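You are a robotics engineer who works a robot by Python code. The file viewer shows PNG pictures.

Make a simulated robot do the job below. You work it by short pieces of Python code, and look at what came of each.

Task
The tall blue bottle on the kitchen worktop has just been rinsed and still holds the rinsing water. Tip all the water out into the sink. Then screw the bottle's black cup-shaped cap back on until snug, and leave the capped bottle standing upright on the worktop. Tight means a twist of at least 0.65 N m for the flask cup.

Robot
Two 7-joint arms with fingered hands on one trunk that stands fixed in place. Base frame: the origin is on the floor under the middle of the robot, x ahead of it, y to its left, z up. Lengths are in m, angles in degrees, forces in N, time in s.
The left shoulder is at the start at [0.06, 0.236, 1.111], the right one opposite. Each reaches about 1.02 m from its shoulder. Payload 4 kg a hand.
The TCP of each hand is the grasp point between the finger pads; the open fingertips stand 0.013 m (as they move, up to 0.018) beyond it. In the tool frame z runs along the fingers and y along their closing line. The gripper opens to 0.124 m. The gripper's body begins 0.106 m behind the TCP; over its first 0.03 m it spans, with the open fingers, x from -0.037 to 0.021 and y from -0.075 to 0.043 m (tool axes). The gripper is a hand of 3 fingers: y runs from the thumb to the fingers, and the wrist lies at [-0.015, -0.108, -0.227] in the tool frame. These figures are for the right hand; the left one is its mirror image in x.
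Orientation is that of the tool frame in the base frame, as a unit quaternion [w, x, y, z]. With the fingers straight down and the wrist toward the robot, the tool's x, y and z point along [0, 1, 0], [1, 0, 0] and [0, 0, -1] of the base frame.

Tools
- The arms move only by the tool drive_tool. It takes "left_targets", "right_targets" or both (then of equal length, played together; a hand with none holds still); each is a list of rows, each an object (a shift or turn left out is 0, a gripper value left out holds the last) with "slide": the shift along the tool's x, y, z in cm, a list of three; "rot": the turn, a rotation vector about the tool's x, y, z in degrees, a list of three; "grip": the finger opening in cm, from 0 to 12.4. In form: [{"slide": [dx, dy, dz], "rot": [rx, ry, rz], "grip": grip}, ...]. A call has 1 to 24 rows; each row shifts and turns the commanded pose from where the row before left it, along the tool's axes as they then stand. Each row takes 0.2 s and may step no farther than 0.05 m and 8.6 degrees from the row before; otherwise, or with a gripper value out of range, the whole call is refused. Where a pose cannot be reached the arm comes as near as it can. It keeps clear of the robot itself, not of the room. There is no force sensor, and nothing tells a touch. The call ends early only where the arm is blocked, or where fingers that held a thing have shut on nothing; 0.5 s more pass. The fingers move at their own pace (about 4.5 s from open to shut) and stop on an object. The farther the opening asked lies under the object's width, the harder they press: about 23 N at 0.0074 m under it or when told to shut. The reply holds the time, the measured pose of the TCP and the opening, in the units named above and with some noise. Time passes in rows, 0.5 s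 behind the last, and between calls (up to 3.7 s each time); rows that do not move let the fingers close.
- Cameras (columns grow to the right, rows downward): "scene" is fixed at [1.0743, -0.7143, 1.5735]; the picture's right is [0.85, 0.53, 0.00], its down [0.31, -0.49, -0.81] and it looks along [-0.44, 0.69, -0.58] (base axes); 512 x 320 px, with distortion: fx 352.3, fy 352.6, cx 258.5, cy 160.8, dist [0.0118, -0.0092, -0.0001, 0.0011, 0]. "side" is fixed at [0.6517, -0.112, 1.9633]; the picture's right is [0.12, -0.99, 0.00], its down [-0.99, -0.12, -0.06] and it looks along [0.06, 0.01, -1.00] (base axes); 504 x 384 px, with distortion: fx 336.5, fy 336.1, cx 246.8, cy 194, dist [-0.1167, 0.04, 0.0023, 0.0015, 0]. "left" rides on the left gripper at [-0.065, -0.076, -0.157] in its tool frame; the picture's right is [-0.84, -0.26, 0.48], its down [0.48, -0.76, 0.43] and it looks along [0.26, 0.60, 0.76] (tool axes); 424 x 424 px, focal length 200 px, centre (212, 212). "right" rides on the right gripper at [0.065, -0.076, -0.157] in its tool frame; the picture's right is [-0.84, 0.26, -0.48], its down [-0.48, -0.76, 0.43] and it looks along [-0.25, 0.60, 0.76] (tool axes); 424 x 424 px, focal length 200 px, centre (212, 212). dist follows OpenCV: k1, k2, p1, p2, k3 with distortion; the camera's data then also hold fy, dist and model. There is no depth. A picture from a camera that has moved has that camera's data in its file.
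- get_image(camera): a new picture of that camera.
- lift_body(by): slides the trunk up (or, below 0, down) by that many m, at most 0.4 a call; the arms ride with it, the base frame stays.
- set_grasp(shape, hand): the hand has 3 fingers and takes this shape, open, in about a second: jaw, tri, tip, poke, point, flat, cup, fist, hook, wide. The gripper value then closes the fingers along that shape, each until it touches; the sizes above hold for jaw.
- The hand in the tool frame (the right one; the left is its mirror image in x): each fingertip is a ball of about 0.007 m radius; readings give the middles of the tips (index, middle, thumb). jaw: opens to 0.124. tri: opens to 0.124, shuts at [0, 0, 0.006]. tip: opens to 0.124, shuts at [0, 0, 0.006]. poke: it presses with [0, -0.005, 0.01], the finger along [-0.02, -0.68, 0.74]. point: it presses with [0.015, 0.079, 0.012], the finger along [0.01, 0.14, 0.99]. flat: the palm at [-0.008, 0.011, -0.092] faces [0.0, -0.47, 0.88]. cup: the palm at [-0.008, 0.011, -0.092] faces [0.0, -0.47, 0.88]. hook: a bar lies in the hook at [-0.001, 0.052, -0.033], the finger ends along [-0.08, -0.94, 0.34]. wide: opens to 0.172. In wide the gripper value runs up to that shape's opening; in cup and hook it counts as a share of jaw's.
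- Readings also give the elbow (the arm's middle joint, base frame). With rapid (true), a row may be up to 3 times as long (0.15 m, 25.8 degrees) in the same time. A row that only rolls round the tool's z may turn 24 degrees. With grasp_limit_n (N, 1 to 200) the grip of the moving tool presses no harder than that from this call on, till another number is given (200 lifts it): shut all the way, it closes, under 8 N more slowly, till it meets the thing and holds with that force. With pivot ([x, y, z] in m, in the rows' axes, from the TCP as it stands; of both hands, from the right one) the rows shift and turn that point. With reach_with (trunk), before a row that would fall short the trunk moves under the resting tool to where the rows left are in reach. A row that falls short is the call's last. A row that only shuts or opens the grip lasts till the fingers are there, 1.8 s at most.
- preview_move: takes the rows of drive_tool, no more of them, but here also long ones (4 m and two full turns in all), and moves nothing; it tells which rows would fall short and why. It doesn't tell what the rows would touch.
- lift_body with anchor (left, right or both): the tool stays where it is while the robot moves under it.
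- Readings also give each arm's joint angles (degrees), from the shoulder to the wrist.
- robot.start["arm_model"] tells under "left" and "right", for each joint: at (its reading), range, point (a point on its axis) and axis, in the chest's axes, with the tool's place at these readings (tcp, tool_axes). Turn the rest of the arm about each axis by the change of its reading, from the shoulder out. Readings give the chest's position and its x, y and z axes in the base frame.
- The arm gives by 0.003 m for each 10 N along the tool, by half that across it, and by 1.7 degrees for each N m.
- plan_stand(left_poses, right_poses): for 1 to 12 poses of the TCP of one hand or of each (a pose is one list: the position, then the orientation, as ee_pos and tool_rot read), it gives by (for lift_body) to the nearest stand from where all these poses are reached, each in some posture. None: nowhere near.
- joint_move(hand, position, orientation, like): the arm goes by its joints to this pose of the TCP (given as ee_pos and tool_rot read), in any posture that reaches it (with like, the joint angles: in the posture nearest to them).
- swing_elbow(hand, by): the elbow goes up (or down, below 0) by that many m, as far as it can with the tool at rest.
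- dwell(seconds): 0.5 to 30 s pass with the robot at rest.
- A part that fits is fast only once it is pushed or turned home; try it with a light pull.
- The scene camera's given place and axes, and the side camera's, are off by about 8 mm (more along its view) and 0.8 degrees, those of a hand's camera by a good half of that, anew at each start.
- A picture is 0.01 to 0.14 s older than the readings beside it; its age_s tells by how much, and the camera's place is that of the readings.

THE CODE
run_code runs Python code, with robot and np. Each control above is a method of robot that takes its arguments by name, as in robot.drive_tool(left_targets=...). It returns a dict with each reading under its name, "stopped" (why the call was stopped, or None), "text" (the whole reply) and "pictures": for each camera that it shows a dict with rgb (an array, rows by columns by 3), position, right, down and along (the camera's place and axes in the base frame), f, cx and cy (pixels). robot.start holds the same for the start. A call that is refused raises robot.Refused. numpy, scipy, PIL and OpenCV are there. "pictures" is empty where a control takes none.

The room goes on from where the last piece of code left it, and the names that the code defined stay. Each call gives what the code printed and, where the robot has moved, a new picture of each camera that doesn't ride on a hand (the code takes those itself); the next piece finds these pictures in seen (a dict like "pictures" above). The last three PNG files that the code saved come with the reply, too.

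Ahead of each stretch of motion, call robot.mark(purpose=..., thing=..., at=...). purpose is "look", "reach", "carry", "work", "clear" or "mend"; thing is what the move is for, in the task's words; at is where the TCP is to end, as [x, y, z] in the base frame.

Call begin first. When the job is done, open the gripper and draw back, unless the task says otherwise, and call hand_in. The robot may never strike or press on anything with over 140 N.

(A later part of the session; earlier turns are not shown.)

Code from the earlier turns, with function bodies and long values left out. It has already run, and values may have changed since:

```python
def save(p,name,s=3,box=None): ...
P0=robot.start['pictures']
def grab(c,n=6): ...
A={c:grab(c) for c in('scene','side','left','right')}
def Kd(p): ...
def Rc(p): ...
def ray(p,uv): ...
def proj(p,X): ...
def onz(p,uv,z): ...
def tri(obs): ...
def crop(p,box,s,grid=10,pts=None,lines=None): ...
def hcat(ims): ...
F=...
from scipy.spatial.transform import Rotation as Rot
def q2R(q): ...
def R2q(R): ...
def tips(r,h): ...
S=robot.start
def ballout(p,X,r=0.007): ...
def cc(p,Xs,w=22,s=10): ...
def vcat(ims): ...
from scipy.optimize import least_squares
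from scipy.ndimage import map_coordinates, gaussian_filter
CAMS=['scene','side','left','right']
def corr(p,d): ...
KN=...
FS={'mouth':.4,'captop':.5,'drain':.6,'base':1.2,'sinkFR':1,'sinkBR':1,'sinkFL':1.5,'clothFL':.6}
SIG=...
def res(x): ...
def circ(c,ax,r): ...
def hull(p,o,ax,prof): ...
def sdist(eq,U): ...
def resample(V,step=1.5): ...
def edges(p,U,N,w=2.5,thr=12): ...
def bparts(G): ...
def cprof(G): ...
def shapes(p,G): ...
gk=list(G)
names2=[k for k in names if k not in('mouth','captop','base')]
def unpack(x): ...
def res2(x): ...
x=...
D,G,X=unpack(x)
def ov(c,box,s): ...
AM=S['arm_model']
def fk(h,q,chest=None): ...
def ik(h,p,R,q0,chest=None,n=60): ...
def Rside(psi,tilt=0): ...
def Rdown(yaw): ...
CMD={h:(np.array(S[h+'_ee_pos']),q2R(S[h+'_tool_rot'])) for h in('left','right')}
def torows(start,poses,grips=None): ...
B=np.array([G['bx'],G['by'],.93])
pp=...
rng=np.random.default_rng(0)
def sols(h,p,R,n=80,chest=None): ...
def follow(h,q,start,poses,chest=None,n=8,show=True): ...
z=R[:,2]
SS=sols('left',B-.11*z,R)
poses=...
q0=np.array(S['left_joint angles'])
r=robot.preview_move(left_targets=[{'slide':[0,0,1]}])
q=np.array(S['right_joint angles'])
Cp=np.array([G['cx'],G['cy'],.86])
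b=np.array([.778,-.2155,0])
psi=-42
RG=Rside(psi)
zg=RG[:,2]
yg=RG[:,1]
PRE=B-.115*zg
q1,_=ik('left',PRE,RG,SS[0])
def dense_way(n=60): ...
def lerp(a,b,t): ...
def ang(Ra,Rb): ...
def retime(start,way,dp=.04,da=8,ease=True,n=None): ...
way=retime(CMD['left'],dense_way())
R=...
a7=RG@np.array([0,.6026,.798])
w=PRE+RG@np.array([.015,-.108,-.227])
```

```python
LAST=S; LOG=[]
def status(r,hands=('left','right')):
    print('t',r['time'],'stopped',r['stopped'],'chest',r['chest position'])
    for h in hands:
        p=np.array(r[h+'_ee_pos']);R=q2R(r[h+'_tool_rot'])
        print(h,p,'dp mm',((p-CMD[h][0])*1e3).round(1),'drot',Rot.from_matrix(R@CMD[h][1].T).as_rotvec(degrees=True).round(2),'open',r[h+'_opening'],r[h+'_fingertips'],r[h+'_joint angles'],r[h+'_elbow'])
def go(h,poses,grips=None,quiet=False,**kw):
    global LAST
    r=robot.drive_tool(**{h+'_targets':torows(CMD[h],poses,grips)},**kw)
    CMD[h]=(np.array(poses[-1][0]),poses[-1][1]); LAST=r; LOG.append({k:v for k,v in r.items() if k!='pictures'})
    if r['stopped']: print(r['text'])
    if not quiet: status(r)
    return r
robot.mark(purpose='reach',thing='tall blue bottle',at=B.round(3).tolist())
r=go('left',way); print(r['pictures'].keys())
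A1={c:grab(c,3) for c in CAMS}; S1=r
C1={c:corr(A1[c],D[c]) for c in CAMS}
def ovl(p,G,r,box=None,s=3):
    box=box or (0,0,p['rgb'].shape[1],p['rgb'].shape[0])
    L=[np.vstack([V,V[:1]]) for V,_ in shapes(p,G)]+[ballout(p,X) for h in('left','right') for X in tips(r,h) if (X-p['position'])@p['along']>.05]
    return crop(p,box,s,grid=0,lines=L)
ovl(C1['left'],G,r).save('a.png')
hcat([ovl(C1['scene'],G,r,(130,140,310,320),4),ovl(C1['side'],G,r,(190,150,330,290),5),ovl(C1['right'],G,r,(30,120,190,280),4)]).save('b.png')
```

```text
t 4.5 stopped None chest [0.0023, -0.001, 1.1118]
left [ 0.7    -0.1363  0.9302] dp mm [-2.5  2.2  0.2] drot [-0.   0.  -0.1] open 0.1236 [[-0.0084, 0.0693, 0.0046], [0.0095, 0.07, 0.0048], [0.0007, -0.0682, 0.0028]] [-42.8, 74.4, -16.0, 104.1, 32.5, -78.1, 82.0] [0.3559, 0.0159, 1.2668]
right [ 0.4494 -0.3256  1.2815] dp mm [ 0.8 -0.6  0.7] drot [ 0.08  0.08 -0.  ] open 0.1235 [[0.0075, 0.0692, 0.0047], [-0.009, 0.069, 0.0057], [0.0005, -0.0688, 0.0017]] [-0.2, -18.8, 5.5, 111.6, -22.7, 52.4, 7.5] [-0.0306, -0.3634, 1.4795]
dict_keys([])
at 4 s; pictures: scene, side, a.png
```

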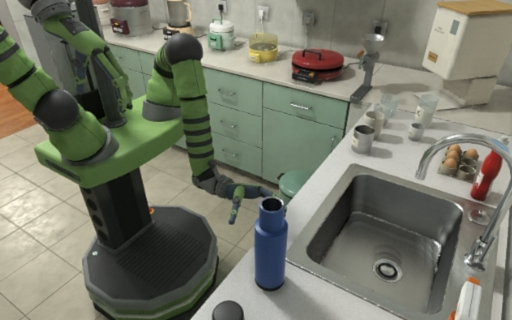

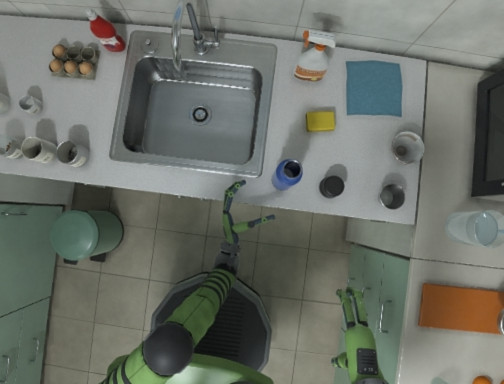

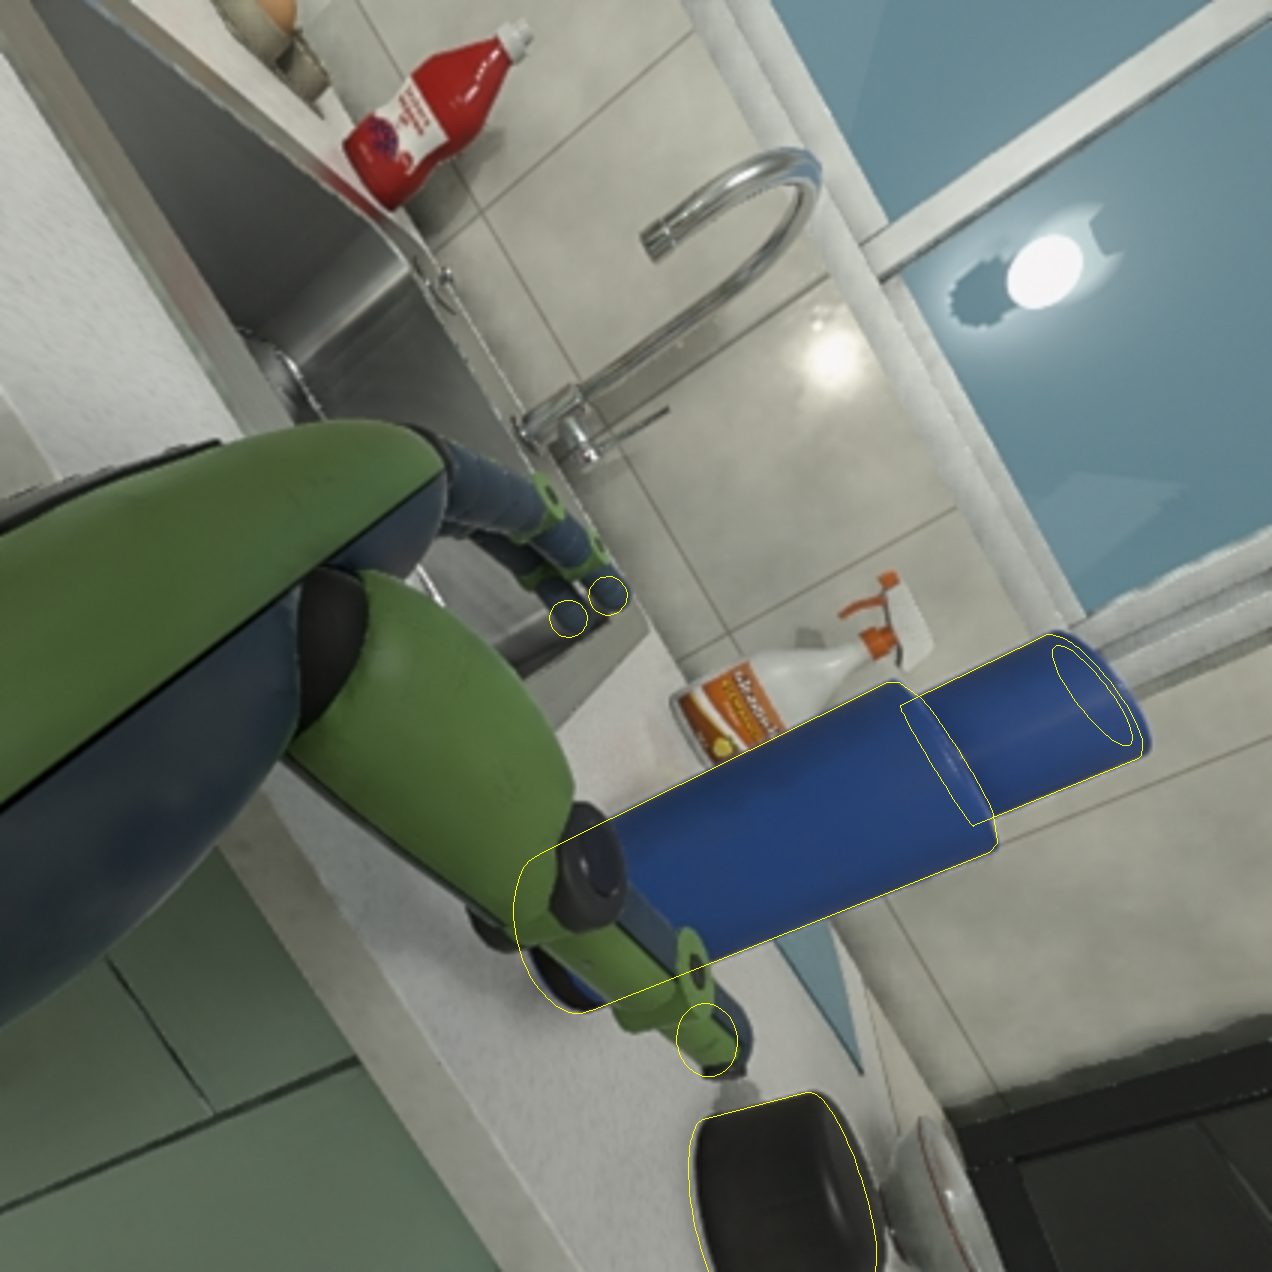

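```python
MOUNT={h:(q2R(S[h+'_tool_rot']).T@(P0[h]['position']-S[h+'_ee_pos']),q2R(S[h+'_tool_rot']).T@Rc(P0[h])) for h in('left','right')}
def tcp_from(p,h):
    R=Rc(p)@MOUNT[h][1].T; return p['position']-R@MOUNT[h][0],R
print(MOUNT['left'][0],MOUNT['right'][0],[tcp_from(A1[h],h)[0].round(4) for h in('left','right')],[tcp_from(A[h],h)[0].round(4) for h in('left','right')])
print([robot.get_image(camera='left')['pictures']['left']['position'] for i in range(3)], {k:v for k,v in robot.get_image(camera='left').items() if k!='pictures'})
VIEWS=[(c,A[c]) for c in CAMS]+[('left',A1['left'])]
def res3(x):
    D,G,X=unpack(x); C={c:corr(A[c],D[c]) for c in CAMS}
    r=[D[c]/SIG[c] for c in CAMS]
    for c,P,uv,s in KN: r.append((proj(C[c],P)[0]-uv)/s)
    for k,P in zip(names2,X):
        for c,uv in F[k].items(): r.append((proj(C[c],P)[0]-uv)/FS[k])
        if k!='drain': r.append([(P[2]-G['z0']-.001)/.0015])
    for (c,p),Ec in zip(VIEWS,EE):
        for (V,eq),U in zip(shapes(corr(p,D[c]),G),Ec):
            if len(U): e=sdist(eq,U); r.append(np.sign(e)*np.sqrt(np.log1p((e/.4)**2))*.6)
    return np.concatenate(r)
def refit(x,iters=2):
    global EE
    for it in range(iters):
        D,G,X=unpack(x); EE=[]
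        for j,(c,p) in enumerate(VIEWS):
            sh=shapes(corr(p,D[c]),G); Ec=[]; above=p['position'][2]>1.1
            for i,(V,eq) in enumerate(sh):
                U,N=resample(V,1.5 if j<4 else 4); m=np.ones(len(U),bool)
                if i<2: m=(sdist(sh[1-i][1],U)>1)&((sdist(sh[2][1],U)>3.5)|(not above))
                if i==2 and not above: m[:]=False
                Ec.append(edges(p,U[m],N[m],w=1.5 if i==2 else (2.2 if j<4 else 3.5)))
            EE.append(Ec)
        s2=least_squares(res3,x,x_scale=.01,max_nfev=20); x=s2.x
    D,G,X=unpack(x); sd=np.sqrt(np.diag(np.linalg.inv(s2.jac.T@s2.jac)))
    print({k:(float(round(G[k],4)),float(round(s,4))) for k,s in zip(gk,sd[24:])})
    for c in CAMS: print(c,(D[c][:3]*1e3).round(1),np.degrees(D[c][3:]).round(2))
    return x
x=refit(x,3); D,G,X=unpack(x); C1={c:corr(A1[c],D[c]) for c in CAMS}
ovl(C1['left'],G,r,(140,160,424,424),4).save('a.png')
hcat([ovl(C1['scene'],G,r,(180,160,310,320),6),ovl(C1['side'],G,r,(200,150,320,280),8)]).save('b1.png')
```

```text
[-0.06392433 -0.07622433 -0.15850209] [ 0.06377781 -0.07572219 -0.15708342] [array([ 0.7013, -0.1374,  0.9321]), array([ 0.4473, -0.326 ,  1.2801])] [array([0.5178, 0.0635, 1.2774]), array([ 0.4486, -0.325 ,  1.2808])]
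[array([ 0.5325, -0.0875,  0.9955]), array([ 0.5325, -0.0875,  0.9955]), array([ 0.5325, -0.0875,  0.9955])] {'stopped': None, 'text': 'taken', 'taken': ''}
{'bx': (0.7868, 0.0009), 'by': (-0.2147, 0.0004), 'z0': (0.8233, 0.0008), 'H': (0.2521, 0.0007), 'R': (0.0372, 0.0001), 'rn': (0.0268, 0.0002), 'hs': (0.1896, 0.001), 'ri': (0.0214, 0.0002), 'cx': (0.7804, 0.0012), 'cy': (-0.3779, 0.0007), 'ch': (0.0633, 0.0005), 'r0': (0.0363, 0.0003), 'r1': (0.0331, 0.0003)}
scene [-3.1 -8.1  5.2] [ 0.92 -0.08 -0.38]
side [1.4 0.3 3.8] [-0.13 -0.11 -0.15]
left [3.5 3.  4. ] [-0.   -0.01  0.07]
right [ -1.6   0.3 -10.1] [ 0.01  0.42 -0.13]
at 4 s; pictures: a.png, b1.png
```

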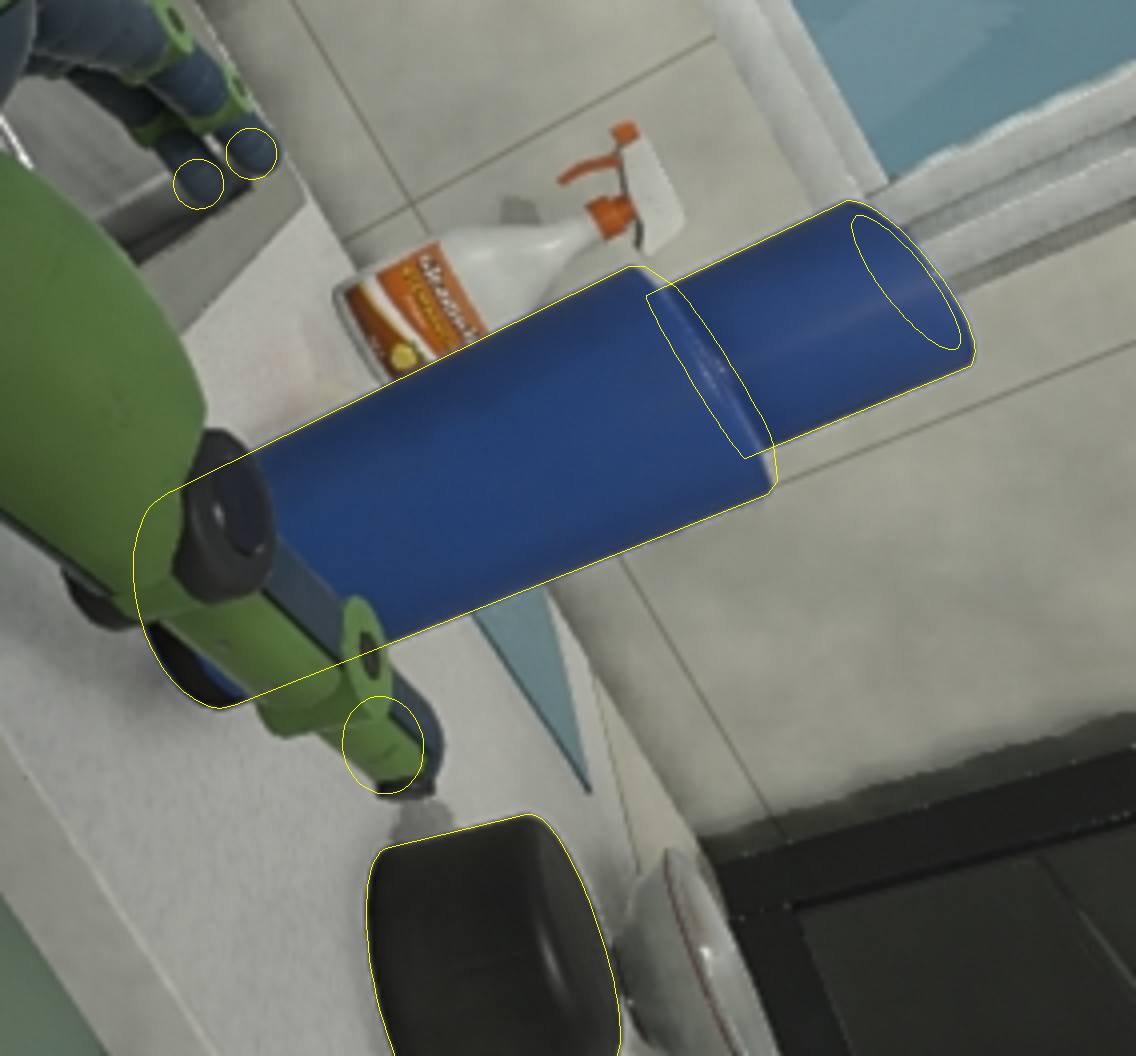

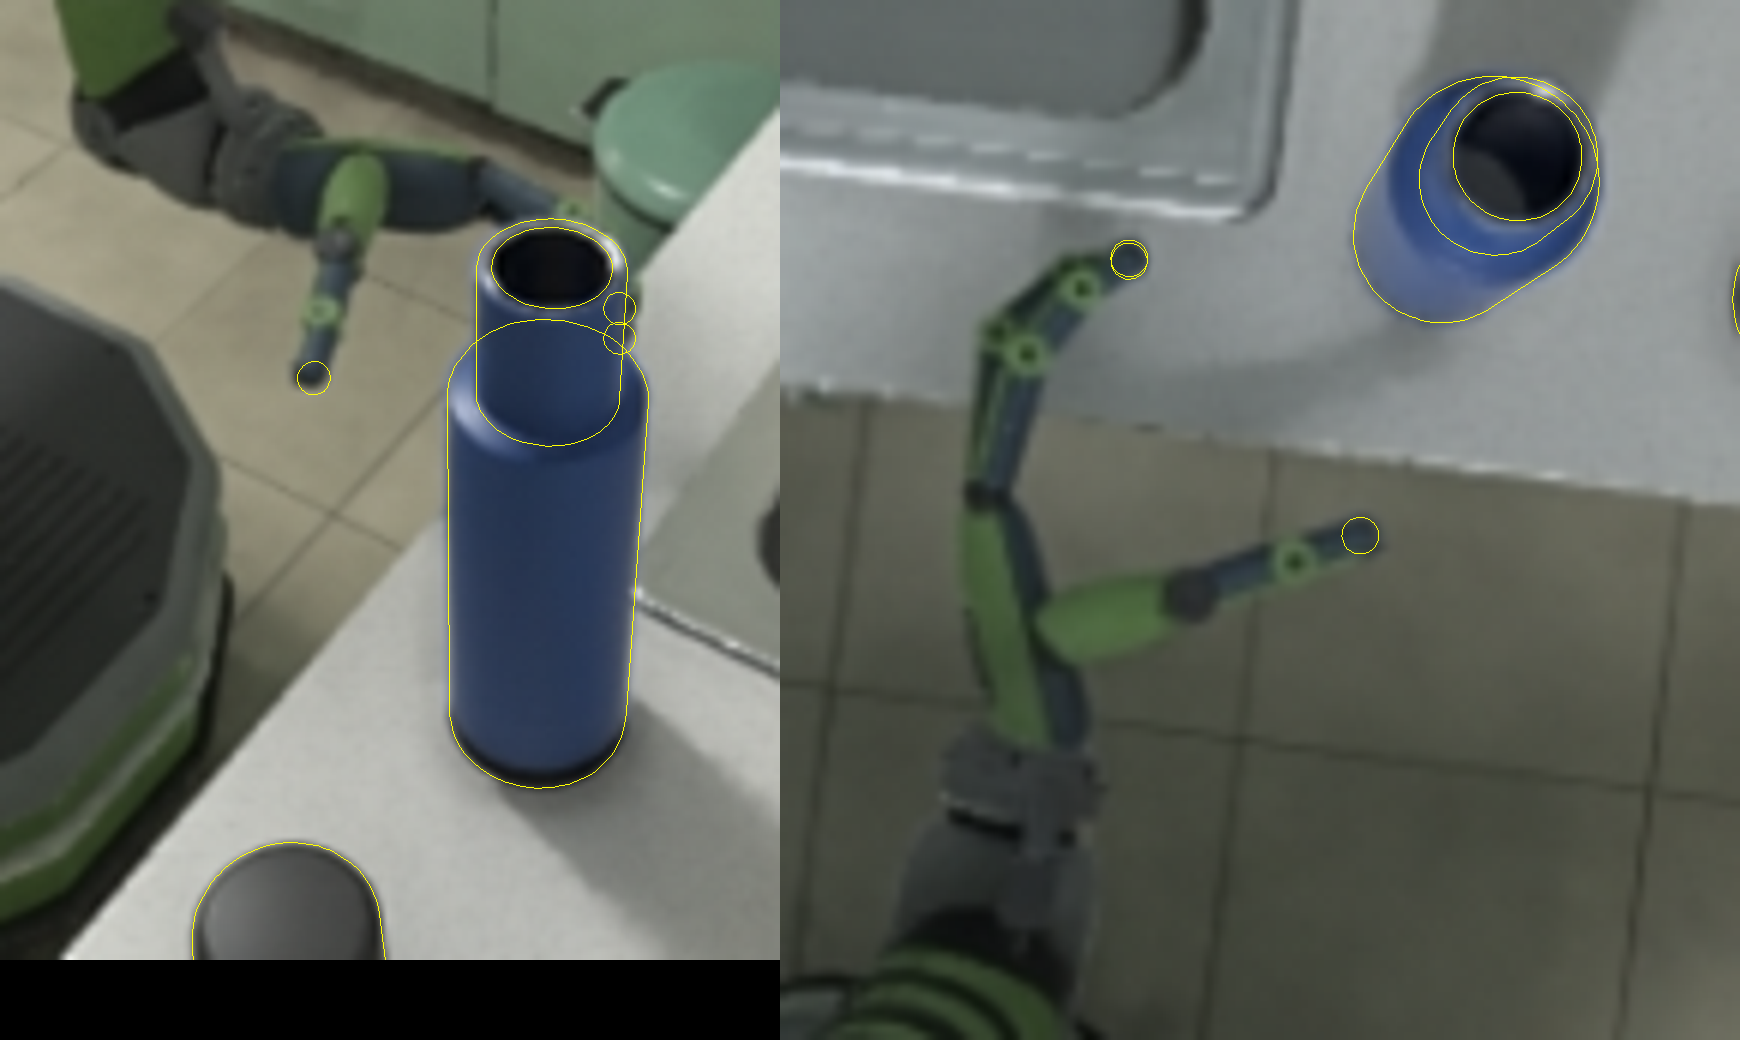

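```python
B=np.array([G['bx'],G['by'],.93])
tgt=B+.003*zg
robot.mark(purpose='reach',thing='tall blue bottle',at=tgt.round(3).tolist())
w=retime(CMD['left'],[(tgt,RG)],dp=.028)
r=go('left',w,[None]*(len(w)-3)+[10.5,10,10])
off=RG.T@(B-np.array(r['left_ee_pos'])); print(off)
if abs(off[1])<.004 and abs(off[2])<.006:
    r=go('left',[CMD['left']]*2,[0,0])
def look(n=2):
    global Araw,Cn
    Araw={c:grab(c,n) for c in CAMS}; Cn={c:corr(Araw[c],D[c]) for c in CAMS}; return Cn
look()
ovl(Cn['left'],G,r).save('a.png')
hcat([ovl(Cn['scene'],G,r,(180,160,310,320),6),ovl(Cn['side'],G,r,(220,140,320,250),8)]).save('b1.png')
```

```text
t 6.2 stopped None chest [0.001, -0.0016, 1.111]
left [ 0.789  -0.2165  0.9318] dp mm [-0.1  0.2  1.8] drot [ 0.   0.  -0.1] open 0.1001 [[-0.008, 0.057, 0.0051], [0.0094, 0.0573, 0.0045], [0.0001, -0.0587, 0.0038]] [-41.2, 82.4, -15.1, 78.3, 36.9, -63.9, 70.9] [0.3639, 0.0008, 1.2114]
right [ 0.4493 -0.3255  1.2815] dp mm [ 0.7 -0.5  0.7] drot [ 0.08  0.08 -0.  ] open 0.1235 [[0.0075, 0.0692, 0.0047], [-0.009, 0.069, 0.0057], [0.0005, -0.0688, 0.0017]] [-0.2, -18.9, 5.5, 111.5, -22.7, 52.5, 7.5] [-0.0326, -0.3678, 1.4718]
[ 1.80000000e-03 -9.70073766e-05 -2.81487612e-03]
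t 7.7 stopped None chest [0.0009, -0.0016, 1.111]
left [ 0.7888 -0.2166  0.9316] dp mm [-0.3  0.1  1.6] drot [ 0.   0.  -0.1] open 0.0848 [[-0.0082, 0.0452, 0.0052], [0.0093, 0.0462, 0.0053], [-0.0005, -0.0469, 0.0073]] [-41.2, 82.4, -15.1, 78.3, 36.9, -63.9, 70.9] [0.3639, 0.0008, 1.2114]
right [ 0.4493 -0.3256  1.2815] dp mm [ 0.7 -0.6  0.7] drot [ 0.08  0.08 -0.  ] open 0.1235 [[0.0075, 0.0692, 0.0047], [-0.009, 0.069, 0.0057], [0.0005, -0.0688, 0.0017]] [-0.2, -18.9, 5.5, 111.5, -22.7, 52.5, 7.5] [-0.0326, -0.3678, 1.4718]
at 8 s; pictures: scene, side, a.png, b1.png
```

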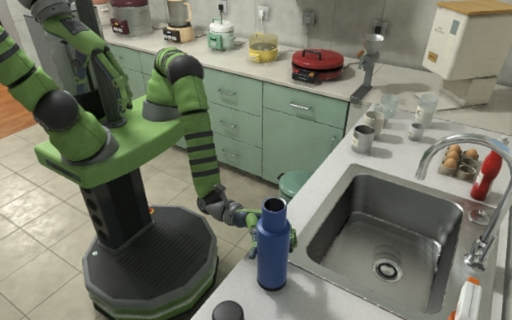

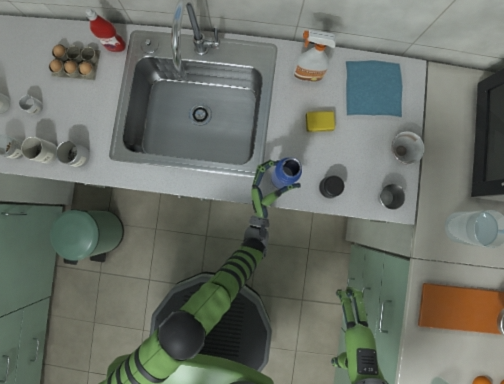

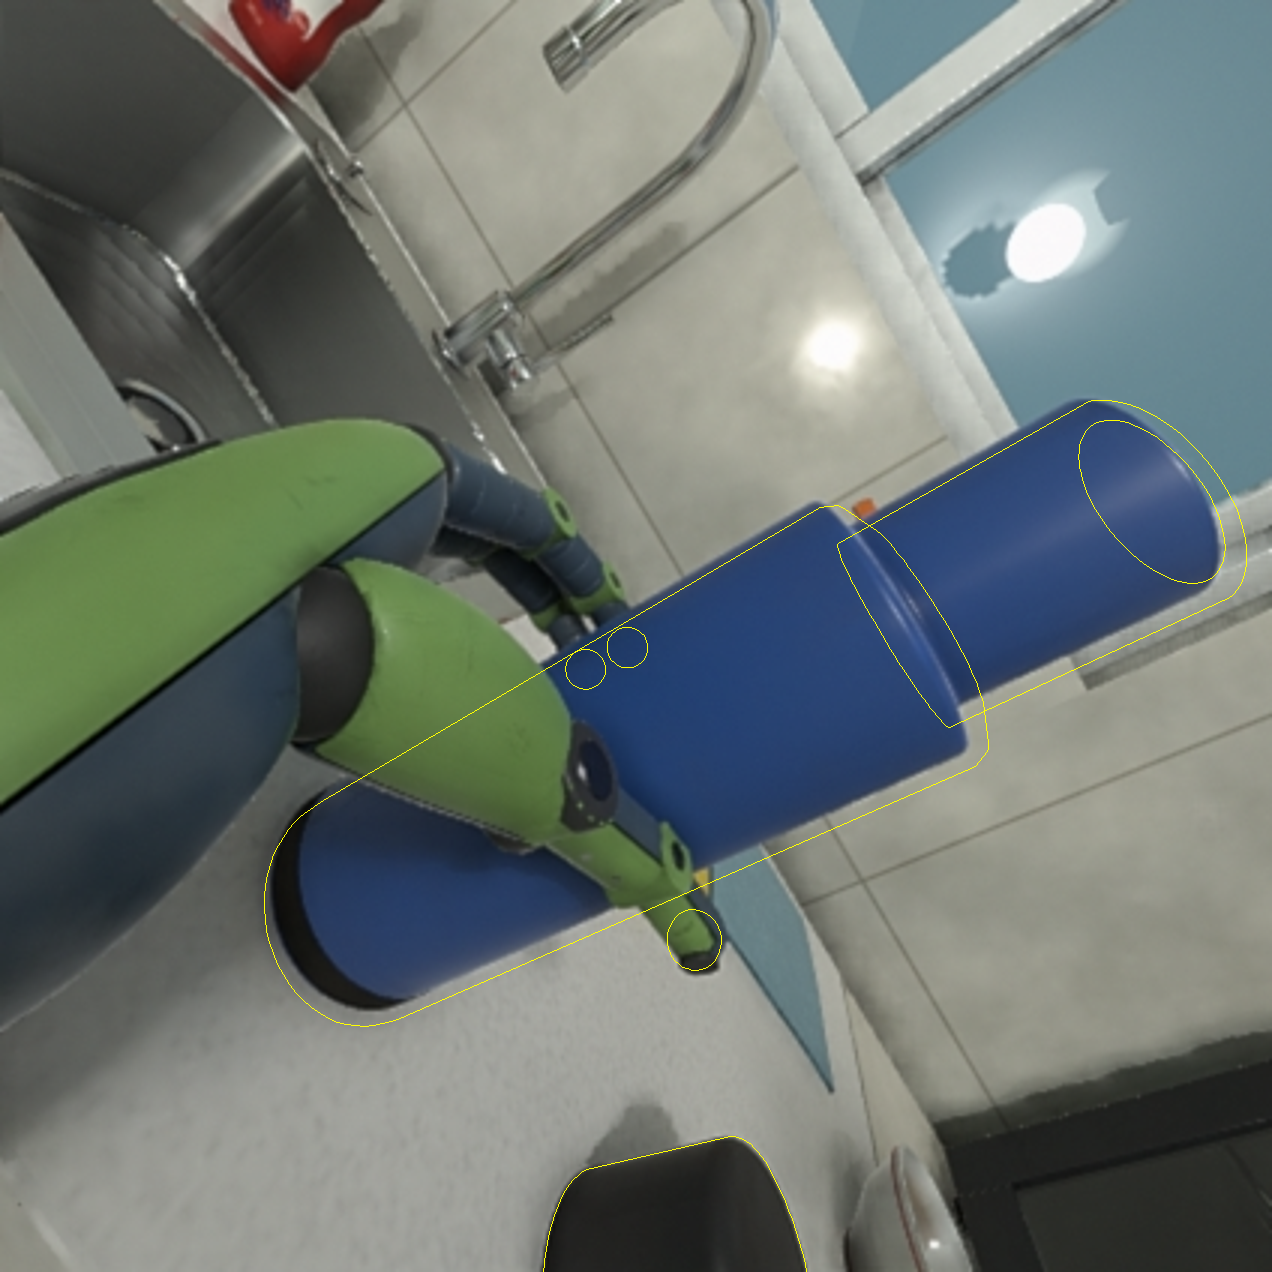

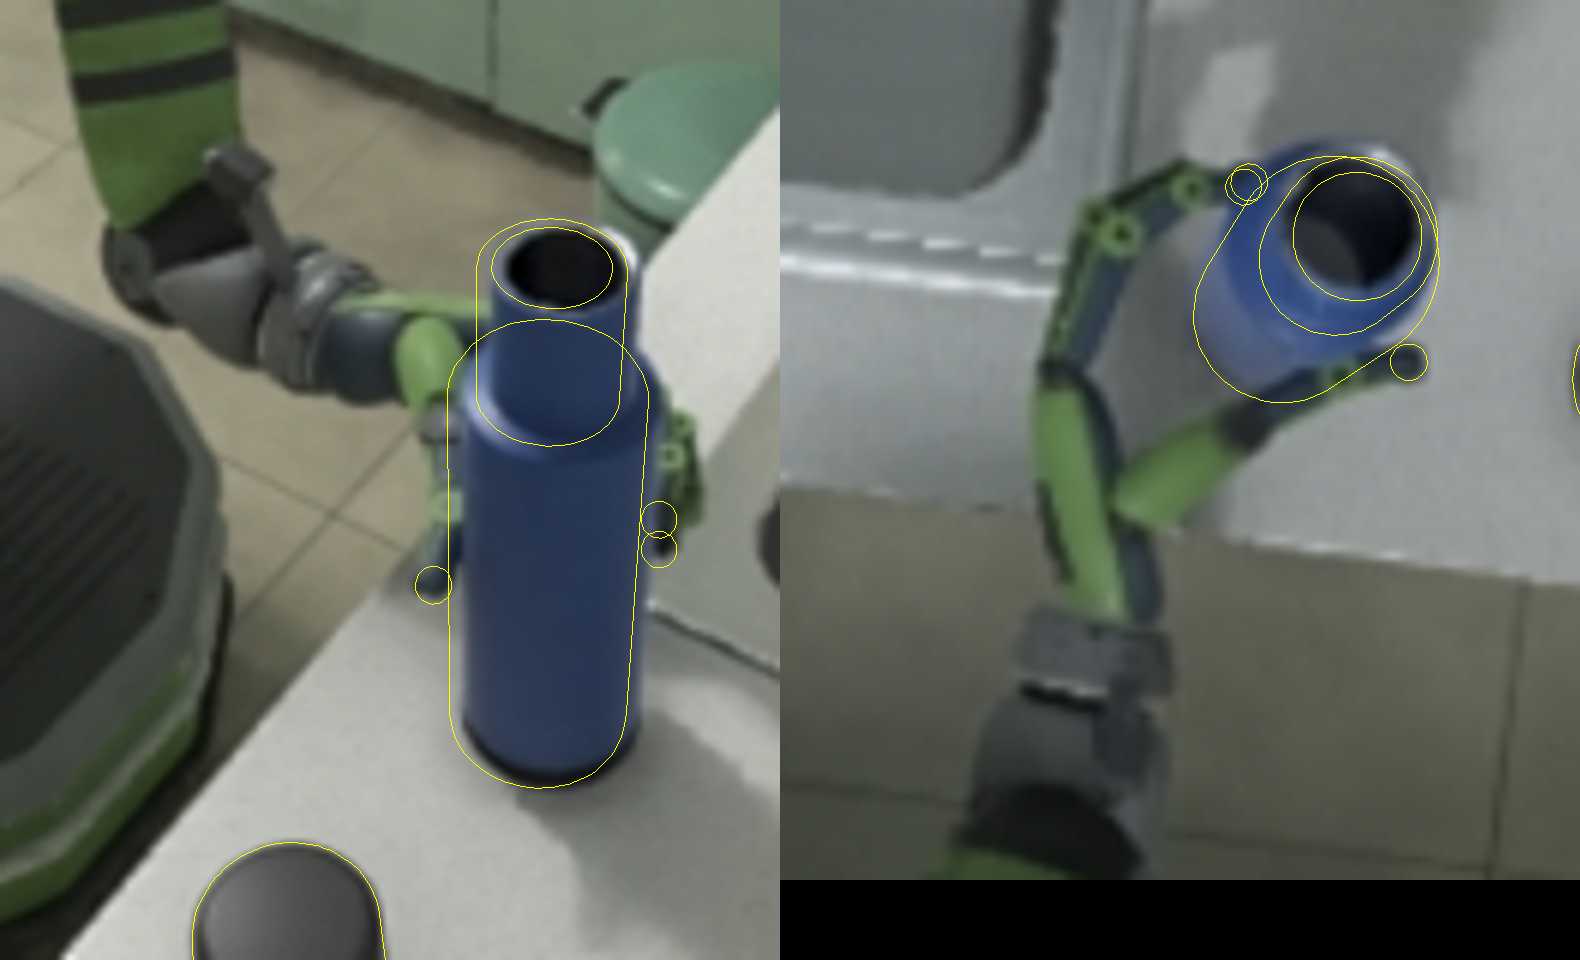

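```python
def axis_of(v,R0): return R0@Rot.from_rotvec([v[0],v[1],0]).as_matrix()[:,2]
def bshapes(p,o,ax):
    b=bparts(G); return [hull(p,o,ax,b[0]),hull(p,o,ax,b[1]),hull(p,o,ax,[(G['H']-.0005,G['ri'])])]
def cshapes(p,o,ax): return [hull(p,o,ax,cprof(G))]
def col(p,U): return np.stack([map_coordinates(p['rgb'][...,k].astype(float),[U[:,1],U[:,0]],order=1,mode='nearest') for k in range(3)],1)
def isblue(c): return (c[:,2]>1.3*c[:,1])&(c[:,2]>1.5*c[:,0])&(c[:,2]>55)
def isblack(c): return (c.max(1)<95)&(c.max(1)-c.min(1)<12)
def fitobj(kind,cams,o,ax,ws=(8,5,3,2.2),tiltsig=5,parts=(0,1,2),excl=None):
    sf=bshapes if kind=='b' else cshapes; test=isblue if kind=='b' else isblack
    R0=Rot.align_vectors([ax],[[0,0,1]])[0].as_matrix(); v=np.r_[o,0,0]
    for w in ws:
        Es=[]
        for p in cams:
            a=axis_of(v[3:],R0); sh=sf(p,v[:3],a); Ec=[]; near=np.linalg.norm(p['position']-v[:3])<.42
            above=kind=='b' and (p['position']-v[:3])@a>G['H']+.1
            for i,(V,eq) in enumerate(sh):
                U,N=resample(V,4 if near else 1.5); m=np.ones(len(U),bool)
                if kind=='b' and i<2: m=(sdist(sh[1-i][1],U)>1)&((sdist(sh[2][1],U)>3.5)|(not above))
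                if (i==2 and not above) or i not in parts: m[:]=False
                if excl is not None: m&=excl(p,U)
                out=[]
                for u,n in zip(U[m],N[m]):
                    e=edges(p,u[None],n[None],w=w if near else (1.5 if i==2 else max(2.2,w/2)))
                    if len(e) and (i==2 or (test(col(p,e-2.2*n))[0] and not test(col(p,e+2.2*n))[0] and (lambda c:c.sum()>230 and not(c[1]>1.45*c[2]))(col(p,e+2.2*n)[0]))): out.append(e[0])
                Ec.append(np.array(out).reshape(-1,2))
            Es.append(Ec)
        def f(v):
            r=[(v[:3]-o)/.03,v[3:]/np.radians(tiltsig)]
            for p,Ec in zip(cams,Es):
                for (V,eq),U in zip(sf(p,v[:3],axis_of(v[3:],R0)),Ec):
                    if len(U): e=sdist(eq,U); r.append(np.sign(e)*np.sqrt(np.log1p((e/(w/5))**2))*.6)
            return np.concatenate(r)
        s=least_squares(f,v,x_scale=.01,max_nfev=25); v=s.x
    sd=np.sqrt(np.diag(np.linalg.inv(s.jac.T@s.jac)))
    a=axis_of(v[3:],R0); print(kind,'base',v[:3].round(4),'axis',a.round(4),'sd',(sd[:3]*1e3).round(1),np.degrees(sd[3:]).round(2),[sum(len(e) for e in Ec) for Ec in Es])
    ims=[]
    for p,Ec in zip(cams,Es):
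        sh=sf(p,v[:3],a); U=np.vstack([V for V,_ in sh]); lo=U.min(0)-12; hi=U.max(0)+12; box=tuple(int(t) for t in(*lo,*hi))
        ims.append(crop(p,box,max(1,int(520/max(hi-lo))),grid=0,pts=np.vstack(Ec),lines=[np.vstack([V,V[:1]]) for V,_ in sh]))
    return v[:3],a,hcat(ims)
ob,ab,im=fitobj('b',[Cn[c] for c in CAMS],np.array([G['bx']+.004,G['by'],G['z0']]),[0,0,1]); im.save('a.png')
Rl=q2R(r['left_tool_rot']); OB_T=Rl.T@(ob-r['left_ee_pos']); AB_T=Rl.T@ab; print(OB_T,AB_T)
crop(Cn['side'],(245,150,310,215),16,grid=0).save('b1.png')
```

```text
b base [ 0.7909 -0.2122  0.8222] axis [ 0.0023 -0.0027  1.    ] sd [0.5 0.3 0.1] [0.09 0.15] [80, 49, 116, 102]
[ 0.10935648  0.00470777 -0.00137665] [-9.99993696e-01 -4.63632592e-04  3.52042213e-03]
at 8 s; pictures: a.png, b1.png
```

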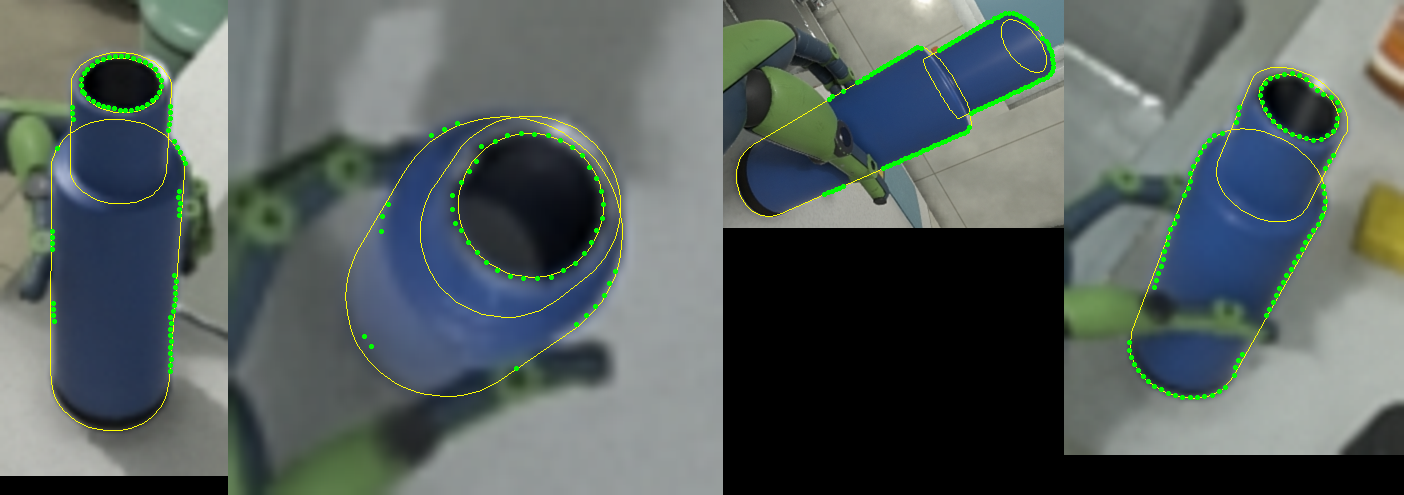

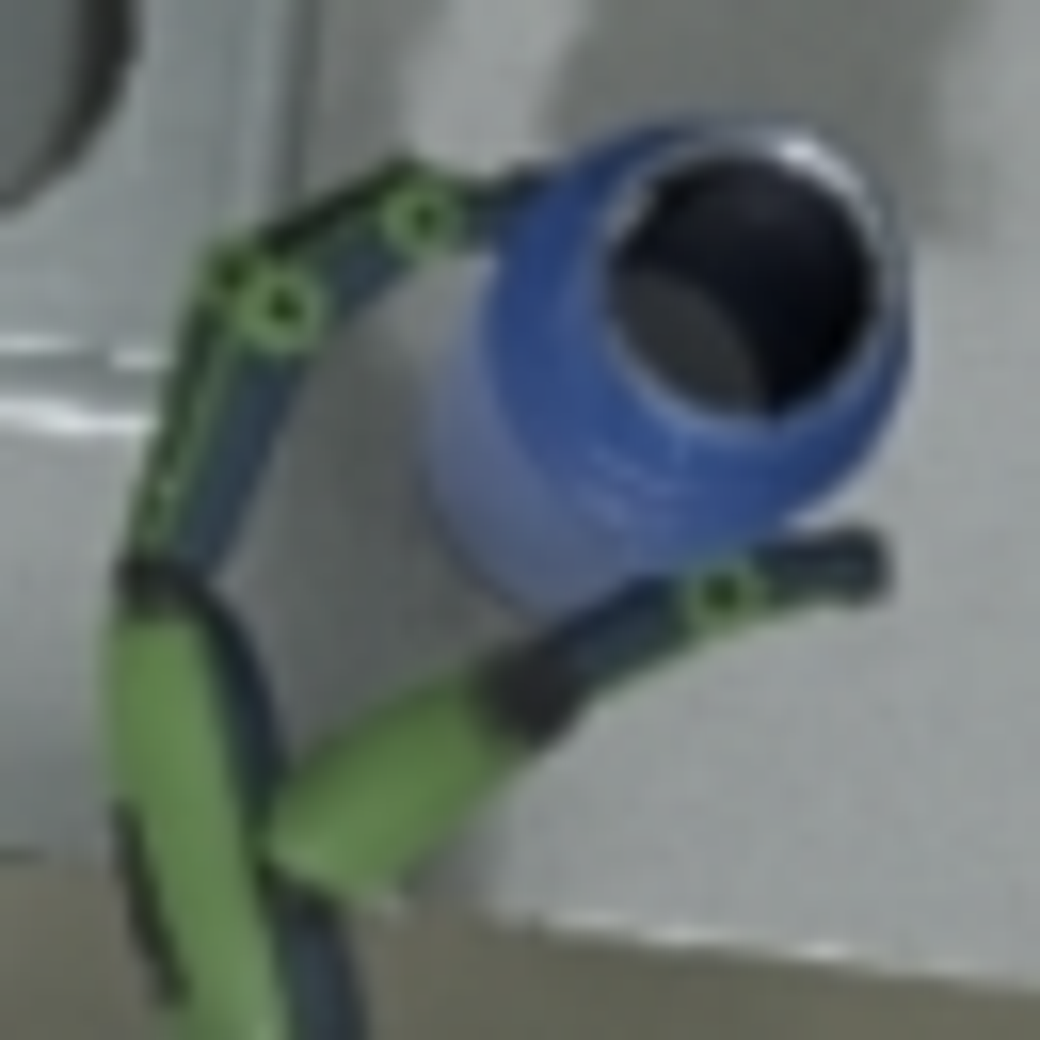

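```python
GRASP=CMD['left']; GRASP_meas=np.array(LAST['left_ee_pos'])
from scipy.interpolate import PchipInterpolator
Z=np.array([0,0,1.]); M=np.array([.94,.025,0]); LM=.143
def tcp_for(a,mz): return M+Z*mz-LM*(np.sin(np.radians(a))*yg+np.cos(np.radians(a))*Z)
UP=GRASP[0]+[.002,.004,.035]
robot.mark(purpose='carry',thing='tall blue bottle',at=tcp_for(60,1.045).round(3).tolist())
r=go('left',retime(CMD['left'],[(UP,RG)],dp=.015))
look()
Rl=q2R(r['left_tool_rot']); ob,ab,im=fitobj('b',[Cn[c] for c in CAMS],r['left_ee_pos']+Rl@OB_T,Rl@AB_T); im.save('a.png')
print(Rl.T@(ob-r['left_ee_pos']),Rl.T@ab)
key=np.array([[*UP,0],[.835,-.125,.975,22],[*tcp_for(60,1.045),60],[*tcp_for(90,.968),90],[*tcp_for(120,.917),120],[*tcp_for(150,.89),150]])
sp=PchipInterpolator([0,30,65,95,125,155],key)
def seg(a,b): return [(k[:3],Rside(psi,k[3])) for k in sp(np.linspace(a,b,40)[1:])]
w1=retime(CMD['left'],seg(0,65),dp=.03,da=7); w2=retime(w1[-1],seg(65,155),dp=.03,da=5)
print(len(w1),len(w2))
Q=follow('left',np.array(r['left_joint angles']),CMD['left'],w1+w2+(w1+w2)[::-2],n=2)
print(robot.preview_move(left_targets=torows(CMD['left'],w1+w2[::2]))['text'])
```

```text
t 9.0 stopped None chest [0.0013, -0.0017, 1.111]
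left [ 0.7895 -0.2113  0.9684] dp mm [-1.6  1.4  3.4] drot [ 0.06  0.15 -0.1 ] open 0.0848 [[-0.0082, 0.0452, 0.0052], [0.0093, 0.0462, 0.0053], [0.0023, -0.0483, 0.0058]] [-41.9, 77.7, -14.9, 81.7, 36.7, -62.8, 69.8] [0.3591, 0.008, 1.241]
right [ 0.4495 -0.3256  1.2815] dp mm [ 0.9 -0.6  0.7] drot [ 0.08  0.08 -0.  ] open 0.1235 [[0.0075, 0.0692, 0.0047], [-0.009, 0.069, 0.0057], [0.0005, -0.0688, 0.0017]] [-0.2, -18.9, 5.5, 111.5, -22.7, 52.6, 7.5] [-0.0326, -0.3678, 1.4718]
b base [ 0.7913 -0.2032  0.8593] axis [ 0.0068 -0.0331  0.9994] sd [0.5 0.3 0.1] [0.08 0.14] [89, 48, 116, 111]
[ 0.10911282  0.00731687 -0.00377341] [-0.99947612 -0.02100998  0.02461836]
11 20
   [ 0.797 -0.201  0.967] [-40.  78. -15.  81.  36. -61.  71.] 0.0001 [0.37 0.02 1.24] [ 0.56 -0.13  0.96]
   [ 0.81  -0.177  0.97 ] [-38.  75. -14.  83.  34. -58.  75.] 0.0 [0.38 0.04 1.25] [ 0.57 -0.11  0.97]
   [ 0.822 -0.153  0.973] [-35.  72. -13.  84.  31. -54.  78.] 0.0 [0.38 0.06 1.27] [ 0.58 -0.08  0.98]
   [ 0.831 -0.133  0.975] [-32.  70. -11.  85.  30. -50.  82.] 0.0 [0.39 0.08 1.28] [ 0.59 -0.06  1.  ]
   [ 0.838 -0.117  0.975] [-29.  67.  -9.  86.  28. -45.  85.] 0.0 [0.4  0.11 1.28] [ 0.6  -0.04  1.01]
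   [ 0.844 -0.103  0.975] [-26.  66.  -7.  86.  27. -41.  89.] 0.0 [0.4  0.13 1.29] [ 0.61 -0.03  1.02]
   [ 0.848 -0.091  0.975] [-23.  64.  -5.  87.  25. -37.  91.] 0.0 [0.4  0.15 1.29] [ 0.62 -0.01  1.03]
   [ 0.852 -0.08   0.974] [-20.  62.  -3.  86.  24. -32.  94.] 0.0 [0.41 0.17 1.3 ] [0.63 0.01 1.04]
   [ 0.855 -0.072  0.974] [-18.  61.  -0.  86.  24. -27.  97.] 0.0 [0.41 0.19 1.3 ] [0.63 0.02 1.05]
   [ 0.857 -0.068  0.974] [-15.  60.   3.  86.  24. -23.  99.] 0.0 [0.41 0.2  1.3 ] [0.64 0.03 1.06]
   [ 0.857 -0.067  0.973] [-14.  60.   4.  85.  24. -20. 100.] 0.0001 [0.41 0.21 1.3 ] [0.64 0.03 1.06]
   [ 0.857 -0.067  0.973] [-13.  60.   5.  85.  24. -19. 101.] 0.0 [0.41 0.21 1.3 ] [0.65 0.04 1.06]
   [ 0.855 -0.069  0.972] [-11.  60.   7.  84.  25. -16. 102.] 0.0 [0.42 0.22 1.29] [0.65 0.04 1.07]
   [ 0.853 -0.072  0.971] [-10.  60.   9.  84.  26. -13. 103.] 0.0 [0.42 0.23 1.29] [0.65 0.04 1.07]
   [ 0.85  -0.075  0.97 ] [ -8.  60.  11.  84.  27. -10. 105.] 0.0 [0.42 0.24 1.29] [0.65 0.05 1.07]
   [ 0.847 -0.078  0.969] [ -7.  60.  12.  83.  28.  -7. 106.] 0.0 [0.42 0.24 1.29] [0.66 0.05 1.07]
   [ 0.845 -0.081  0.968] [ -6.  60.  14.  83.  29.  -4. 107.] 0.0 [0.42 0.25 1.28] [0.66 0.05 1.07]
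   [ 0.844 -0.081  0.968] [ -4.  60.  16.  82.  30.  -1. 108.] 0.0 [0.42 0.26 1.28] [0.67 0.06 1.08]
   [ 0.845 -0.081  0.969] [ -3.  61.  17.  81.  31.   3. 110.] 0.0 [0.42 0.26 1.27] [0.67 0.07 1.08]
   [ 0.846 -0.079  0.972] [ -2.  61.  18.  79.  33.   6. 111.] 0.0 [0.42 0.27 1.27] [0.68 0.08 1.08]
   [ 0.848 -0.077  0.975] [ -1.  61.  18.  78.  35.  10. 112.] 0.0 [0.43 0.27 1.27] [0.69 0.08 1.08]
   [ 0.851 -0.074  0.98 ] [ -0.  61.  18.  76.  36.  15. 114.] 0.0 [0.43 0.28 1.27] [0.7  0.09 1.09]
   [ 0.854 -0.071  0.984] [  0.  61.  18.  75.  38.  19. 116.] 0.0 [0.43 0.28 1.26] [0.71 0.1  1.09]
   [ 0.857 -0.068  0.988] [  1.  62.  18.  73.  39.  23. 119.] 0.0 [0.43 0.28 1.26] [0.71 0.11 1.09]
   [ 0.86  -0.064  0.992] [  2.  62.  18.  71.  40.  27. 121.] 0.0 [0.43 0.29 1.25] [0.72 0.12 1.09]
   [ 0.864 -0.059  0.995] [  2.  63.  18.  68.  41.  31. 123.] 0.0 [0.43 0.29 1.25] [0.73 0.13 1.09]
   [ 0.869 -0.053  0.999] [  3.  64.  18.  66.  43.  35. 126.] 0.0 [0.43 0.29 1.24] [0.74 0.15 1.09]
   [ 0.875 -0.047  1.003] [  3.  65.  18.  62.  44.  40. 129.] 0.0 [0.44 0.29 1.23] [0.75 0.16 1.09]
   [ 0.882 -0.04   1.007] [  4.  67.  18.  59.  45.  44. 133.] 0.0 [0.44 0.29 1.22] [0.76 0.17 1.08]
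   [ 0.889 -0.032  1.012] [  4.  68.  17.  55.  46.  48. 136.] 0.0 [0.44 0.29 1.21] [0.78 0.18 1.08]
   [ 0.892 -0.028  1.014] [  5.  69.  17.  53.  47.  51. 138.] 0.0001 [0.44 0.29 1.21] [0.78 0.19 1.08]
   [ 0.892 -0.028  1.014] [  5.  69.  17.  53.  47.  51. 138.] 0.0001 [0.44 0.29 1.21] [0.78 0.19 1.08]
   [ 0.882 -0.04   1.007] [  4.  67.  18.  59.  45.  44. 133.] 0.0 [0.44 0.29 1.22] [0.76 0.17 1.08]
   [ 0.869 -0.053  0.999] [  3.  64.  18.  66.  43.  35. 126.] 0.0 [0.43 0.29 1.24] [0.74 0.15 1.09]
   [ 0.86  -0.064  0.992] [  2.  62.  18.  71.  41.  27. 121.] 0.0 [0.43 0.29 1.25] [0.72 0.12 1.09]
   [ 0.854 -0.071  0.984] [  0.  61.  18.  75.  38.  19. 116.] 0.0 [0.43 0.28 1.26] [0.71 0.1  1.09]
   [ 0.848 -0.077  0.975] [ -1.  61.  18.  78.  35.  10. 112.] 0.0 [0.43 0.27 1.27] [0.69 0.08 1.08]
   [ 0.845 -0.081  0.969] [ -3.  61.  17.  81.  32.   3. 109.] 0.0 [0.42 0.26 1.27] [0.67 0.07 1.08]
   [ 0.845 -0.081  0.968] [ -5.  60.  14.  83.  29.  -4. 106.] 0.0 [0.42 0.25 1.28] [0.66 0.05 1.07]
   [ 0.85  -0.075  0.97 ] [ -8.  60.  11.  84.  27. -10. 104.] 0.0 [0.42 0.24 1.29] [0.65 0.05 1.07]
   [ 0.855 -0.069  0.972] [-11.  60.   7.  84.  25. -16. 102.] 0.0 [0.42 0.22 1.29] [0.65 0.04 1.07]
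   [ 0.857 -0.067  0.973] [-13.  60.   4.  85.  24. -20. 100.] 0.0 [0.41 0.21 1.3 ] [0.64 0.03 1.06]
   [ 0.855 -0.072  0.974] [-17.  61.   0.  86.  24. -27.  97.] 0.0 [0.41 0.19 1.3 ] [0.63 0.02 1.05]
   [ 0.848 -0.091  0.975] [-23.  64.  -5.  87.  25. -36.  92.] 0.0 [0.4  0.15 1.29] [ 0.62 -0.01  1.03]
   [ 0.838 -0.117  0.975] [-29.  68. -10.  86.  28. -45.  86.] 0.0 [0.4  0.1  1.28] [ 0.6  -0.04  1.01]
   [ 0.822 -0.153  0.973] [-35.  72. -13.  84.  32. -54.  79.] 0.0 [0.38 0.06 1.27] [ 0.58 -0.08  0.98]
   [ 0.797 -0.201  0.967] [-41.  78. -15.  81.  36. -61.  72.] 0.0 [0.37 0.02 1.24] [ 0.56 -0.13  0.96]
every row is in reach
left fingertips at the last pose, as now bent (base frame): [[0.868, -0.059, 0.982], [0.862, -0.067, 0.996], [0.918, -0.006, 1.041]]
at 9 s; pictures: scene, side, a.png
```

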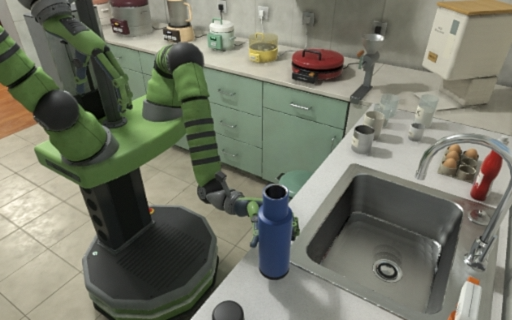

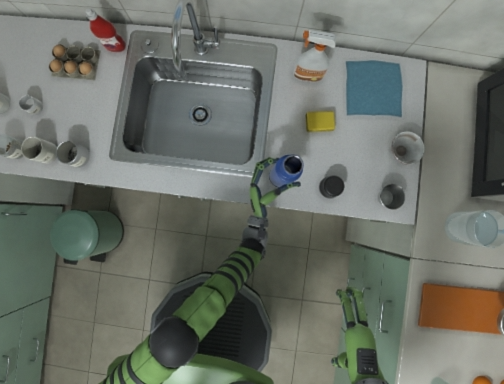

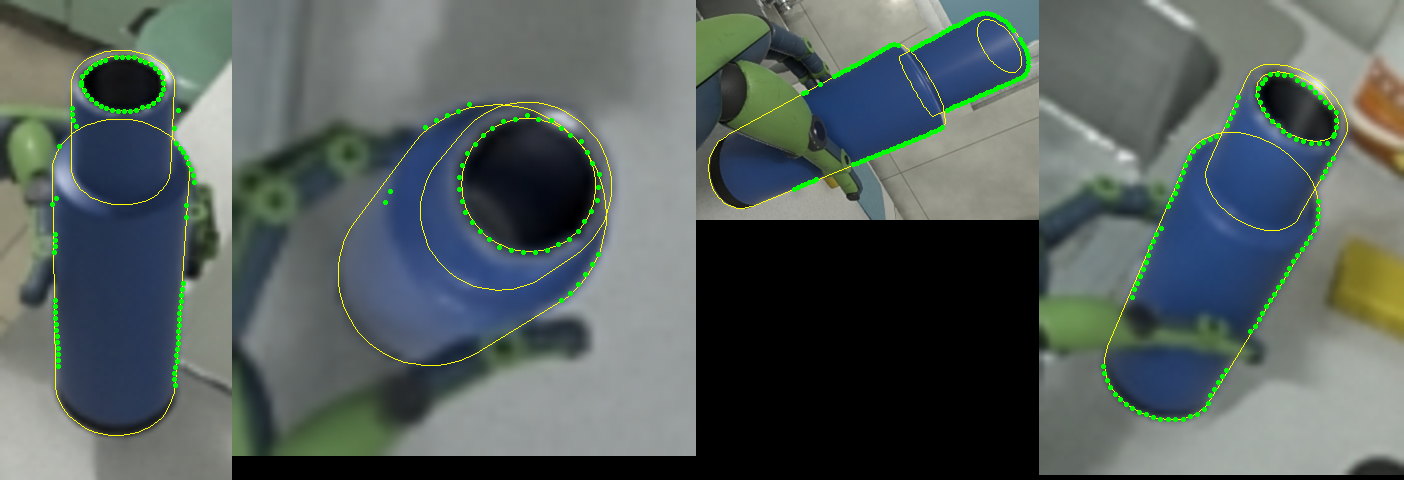

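```python
OB_T1=Rl.T@(ob-r['left_ee_pos']); AB_T1=Rl.T@ab
robot.mark(purpose='carry',thing='tall blue bottle',at=w1[-1][0].round(3).tolist())
r=go('left',w1)
look(1)
Rl=q2R(r['left_tool_rot']); ob,ab,im=fitobj('b',[Cn[c] for c in CAMS],r['left_ee_pos']+Rl@OB_T1,Rl@AB_T1,parts=(0,1)); im.save('a.png')
print(Rl.T@(ob-r['left_ee_pos']),Rl.T@ab,'mouth',ob+ab*G['H'])
save(Cn['left'],'b1.png',2)
```

```text
t 11.6 stopped None chest [0.0021, -0.0012, 1.1104]
left [ 0.8571 -0.0643  0.9754] dp mm [-0.   2.7  1.9] drot [ 0.3  -0.33  0.19] open 0.0846 [[-0.0082, 0.0452, 0.0052], [0.0093, 0.0462, 0.0053], [0.0, -0.048, 0.0057]] [-13.8, 59.4, 3.7, 86.1, 23.8, -20.9, 100.0] [0.4127, 0.212, 1.2974]
right [ 0.4495 -0.3251  1.2815] dp mm [ 0.9 -0.1  0.7] drot [ 0.08  0.08 -0.  ] open 0.1235 [[0.0075, 0.0692, 0.0047], [-0.009, 0.069, 0.0057], [0.0005, -0.0688, 0.0017]] [-0.2, -19.0, 5.4, 111.6, -22.6, 52.5, 7.4] [-0.0326, -0.3678, 1.4718]
b base [ 0.7943 -0.1322  0.9162] axis [0.587  0.6317 0.5064] sd [0.3 0.3 0.2] [0.07 0.14] [44, 85, 106, 90]
[ 0.10977121  0.00419525 -0.00160936] [-9.99857279e-01  2.61033743e-04  1.68924080e-02] mouth [0.94222637 0.02699908 1.04380391]
at 12 s; pictures: scene, side, a.png, b1.png
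```

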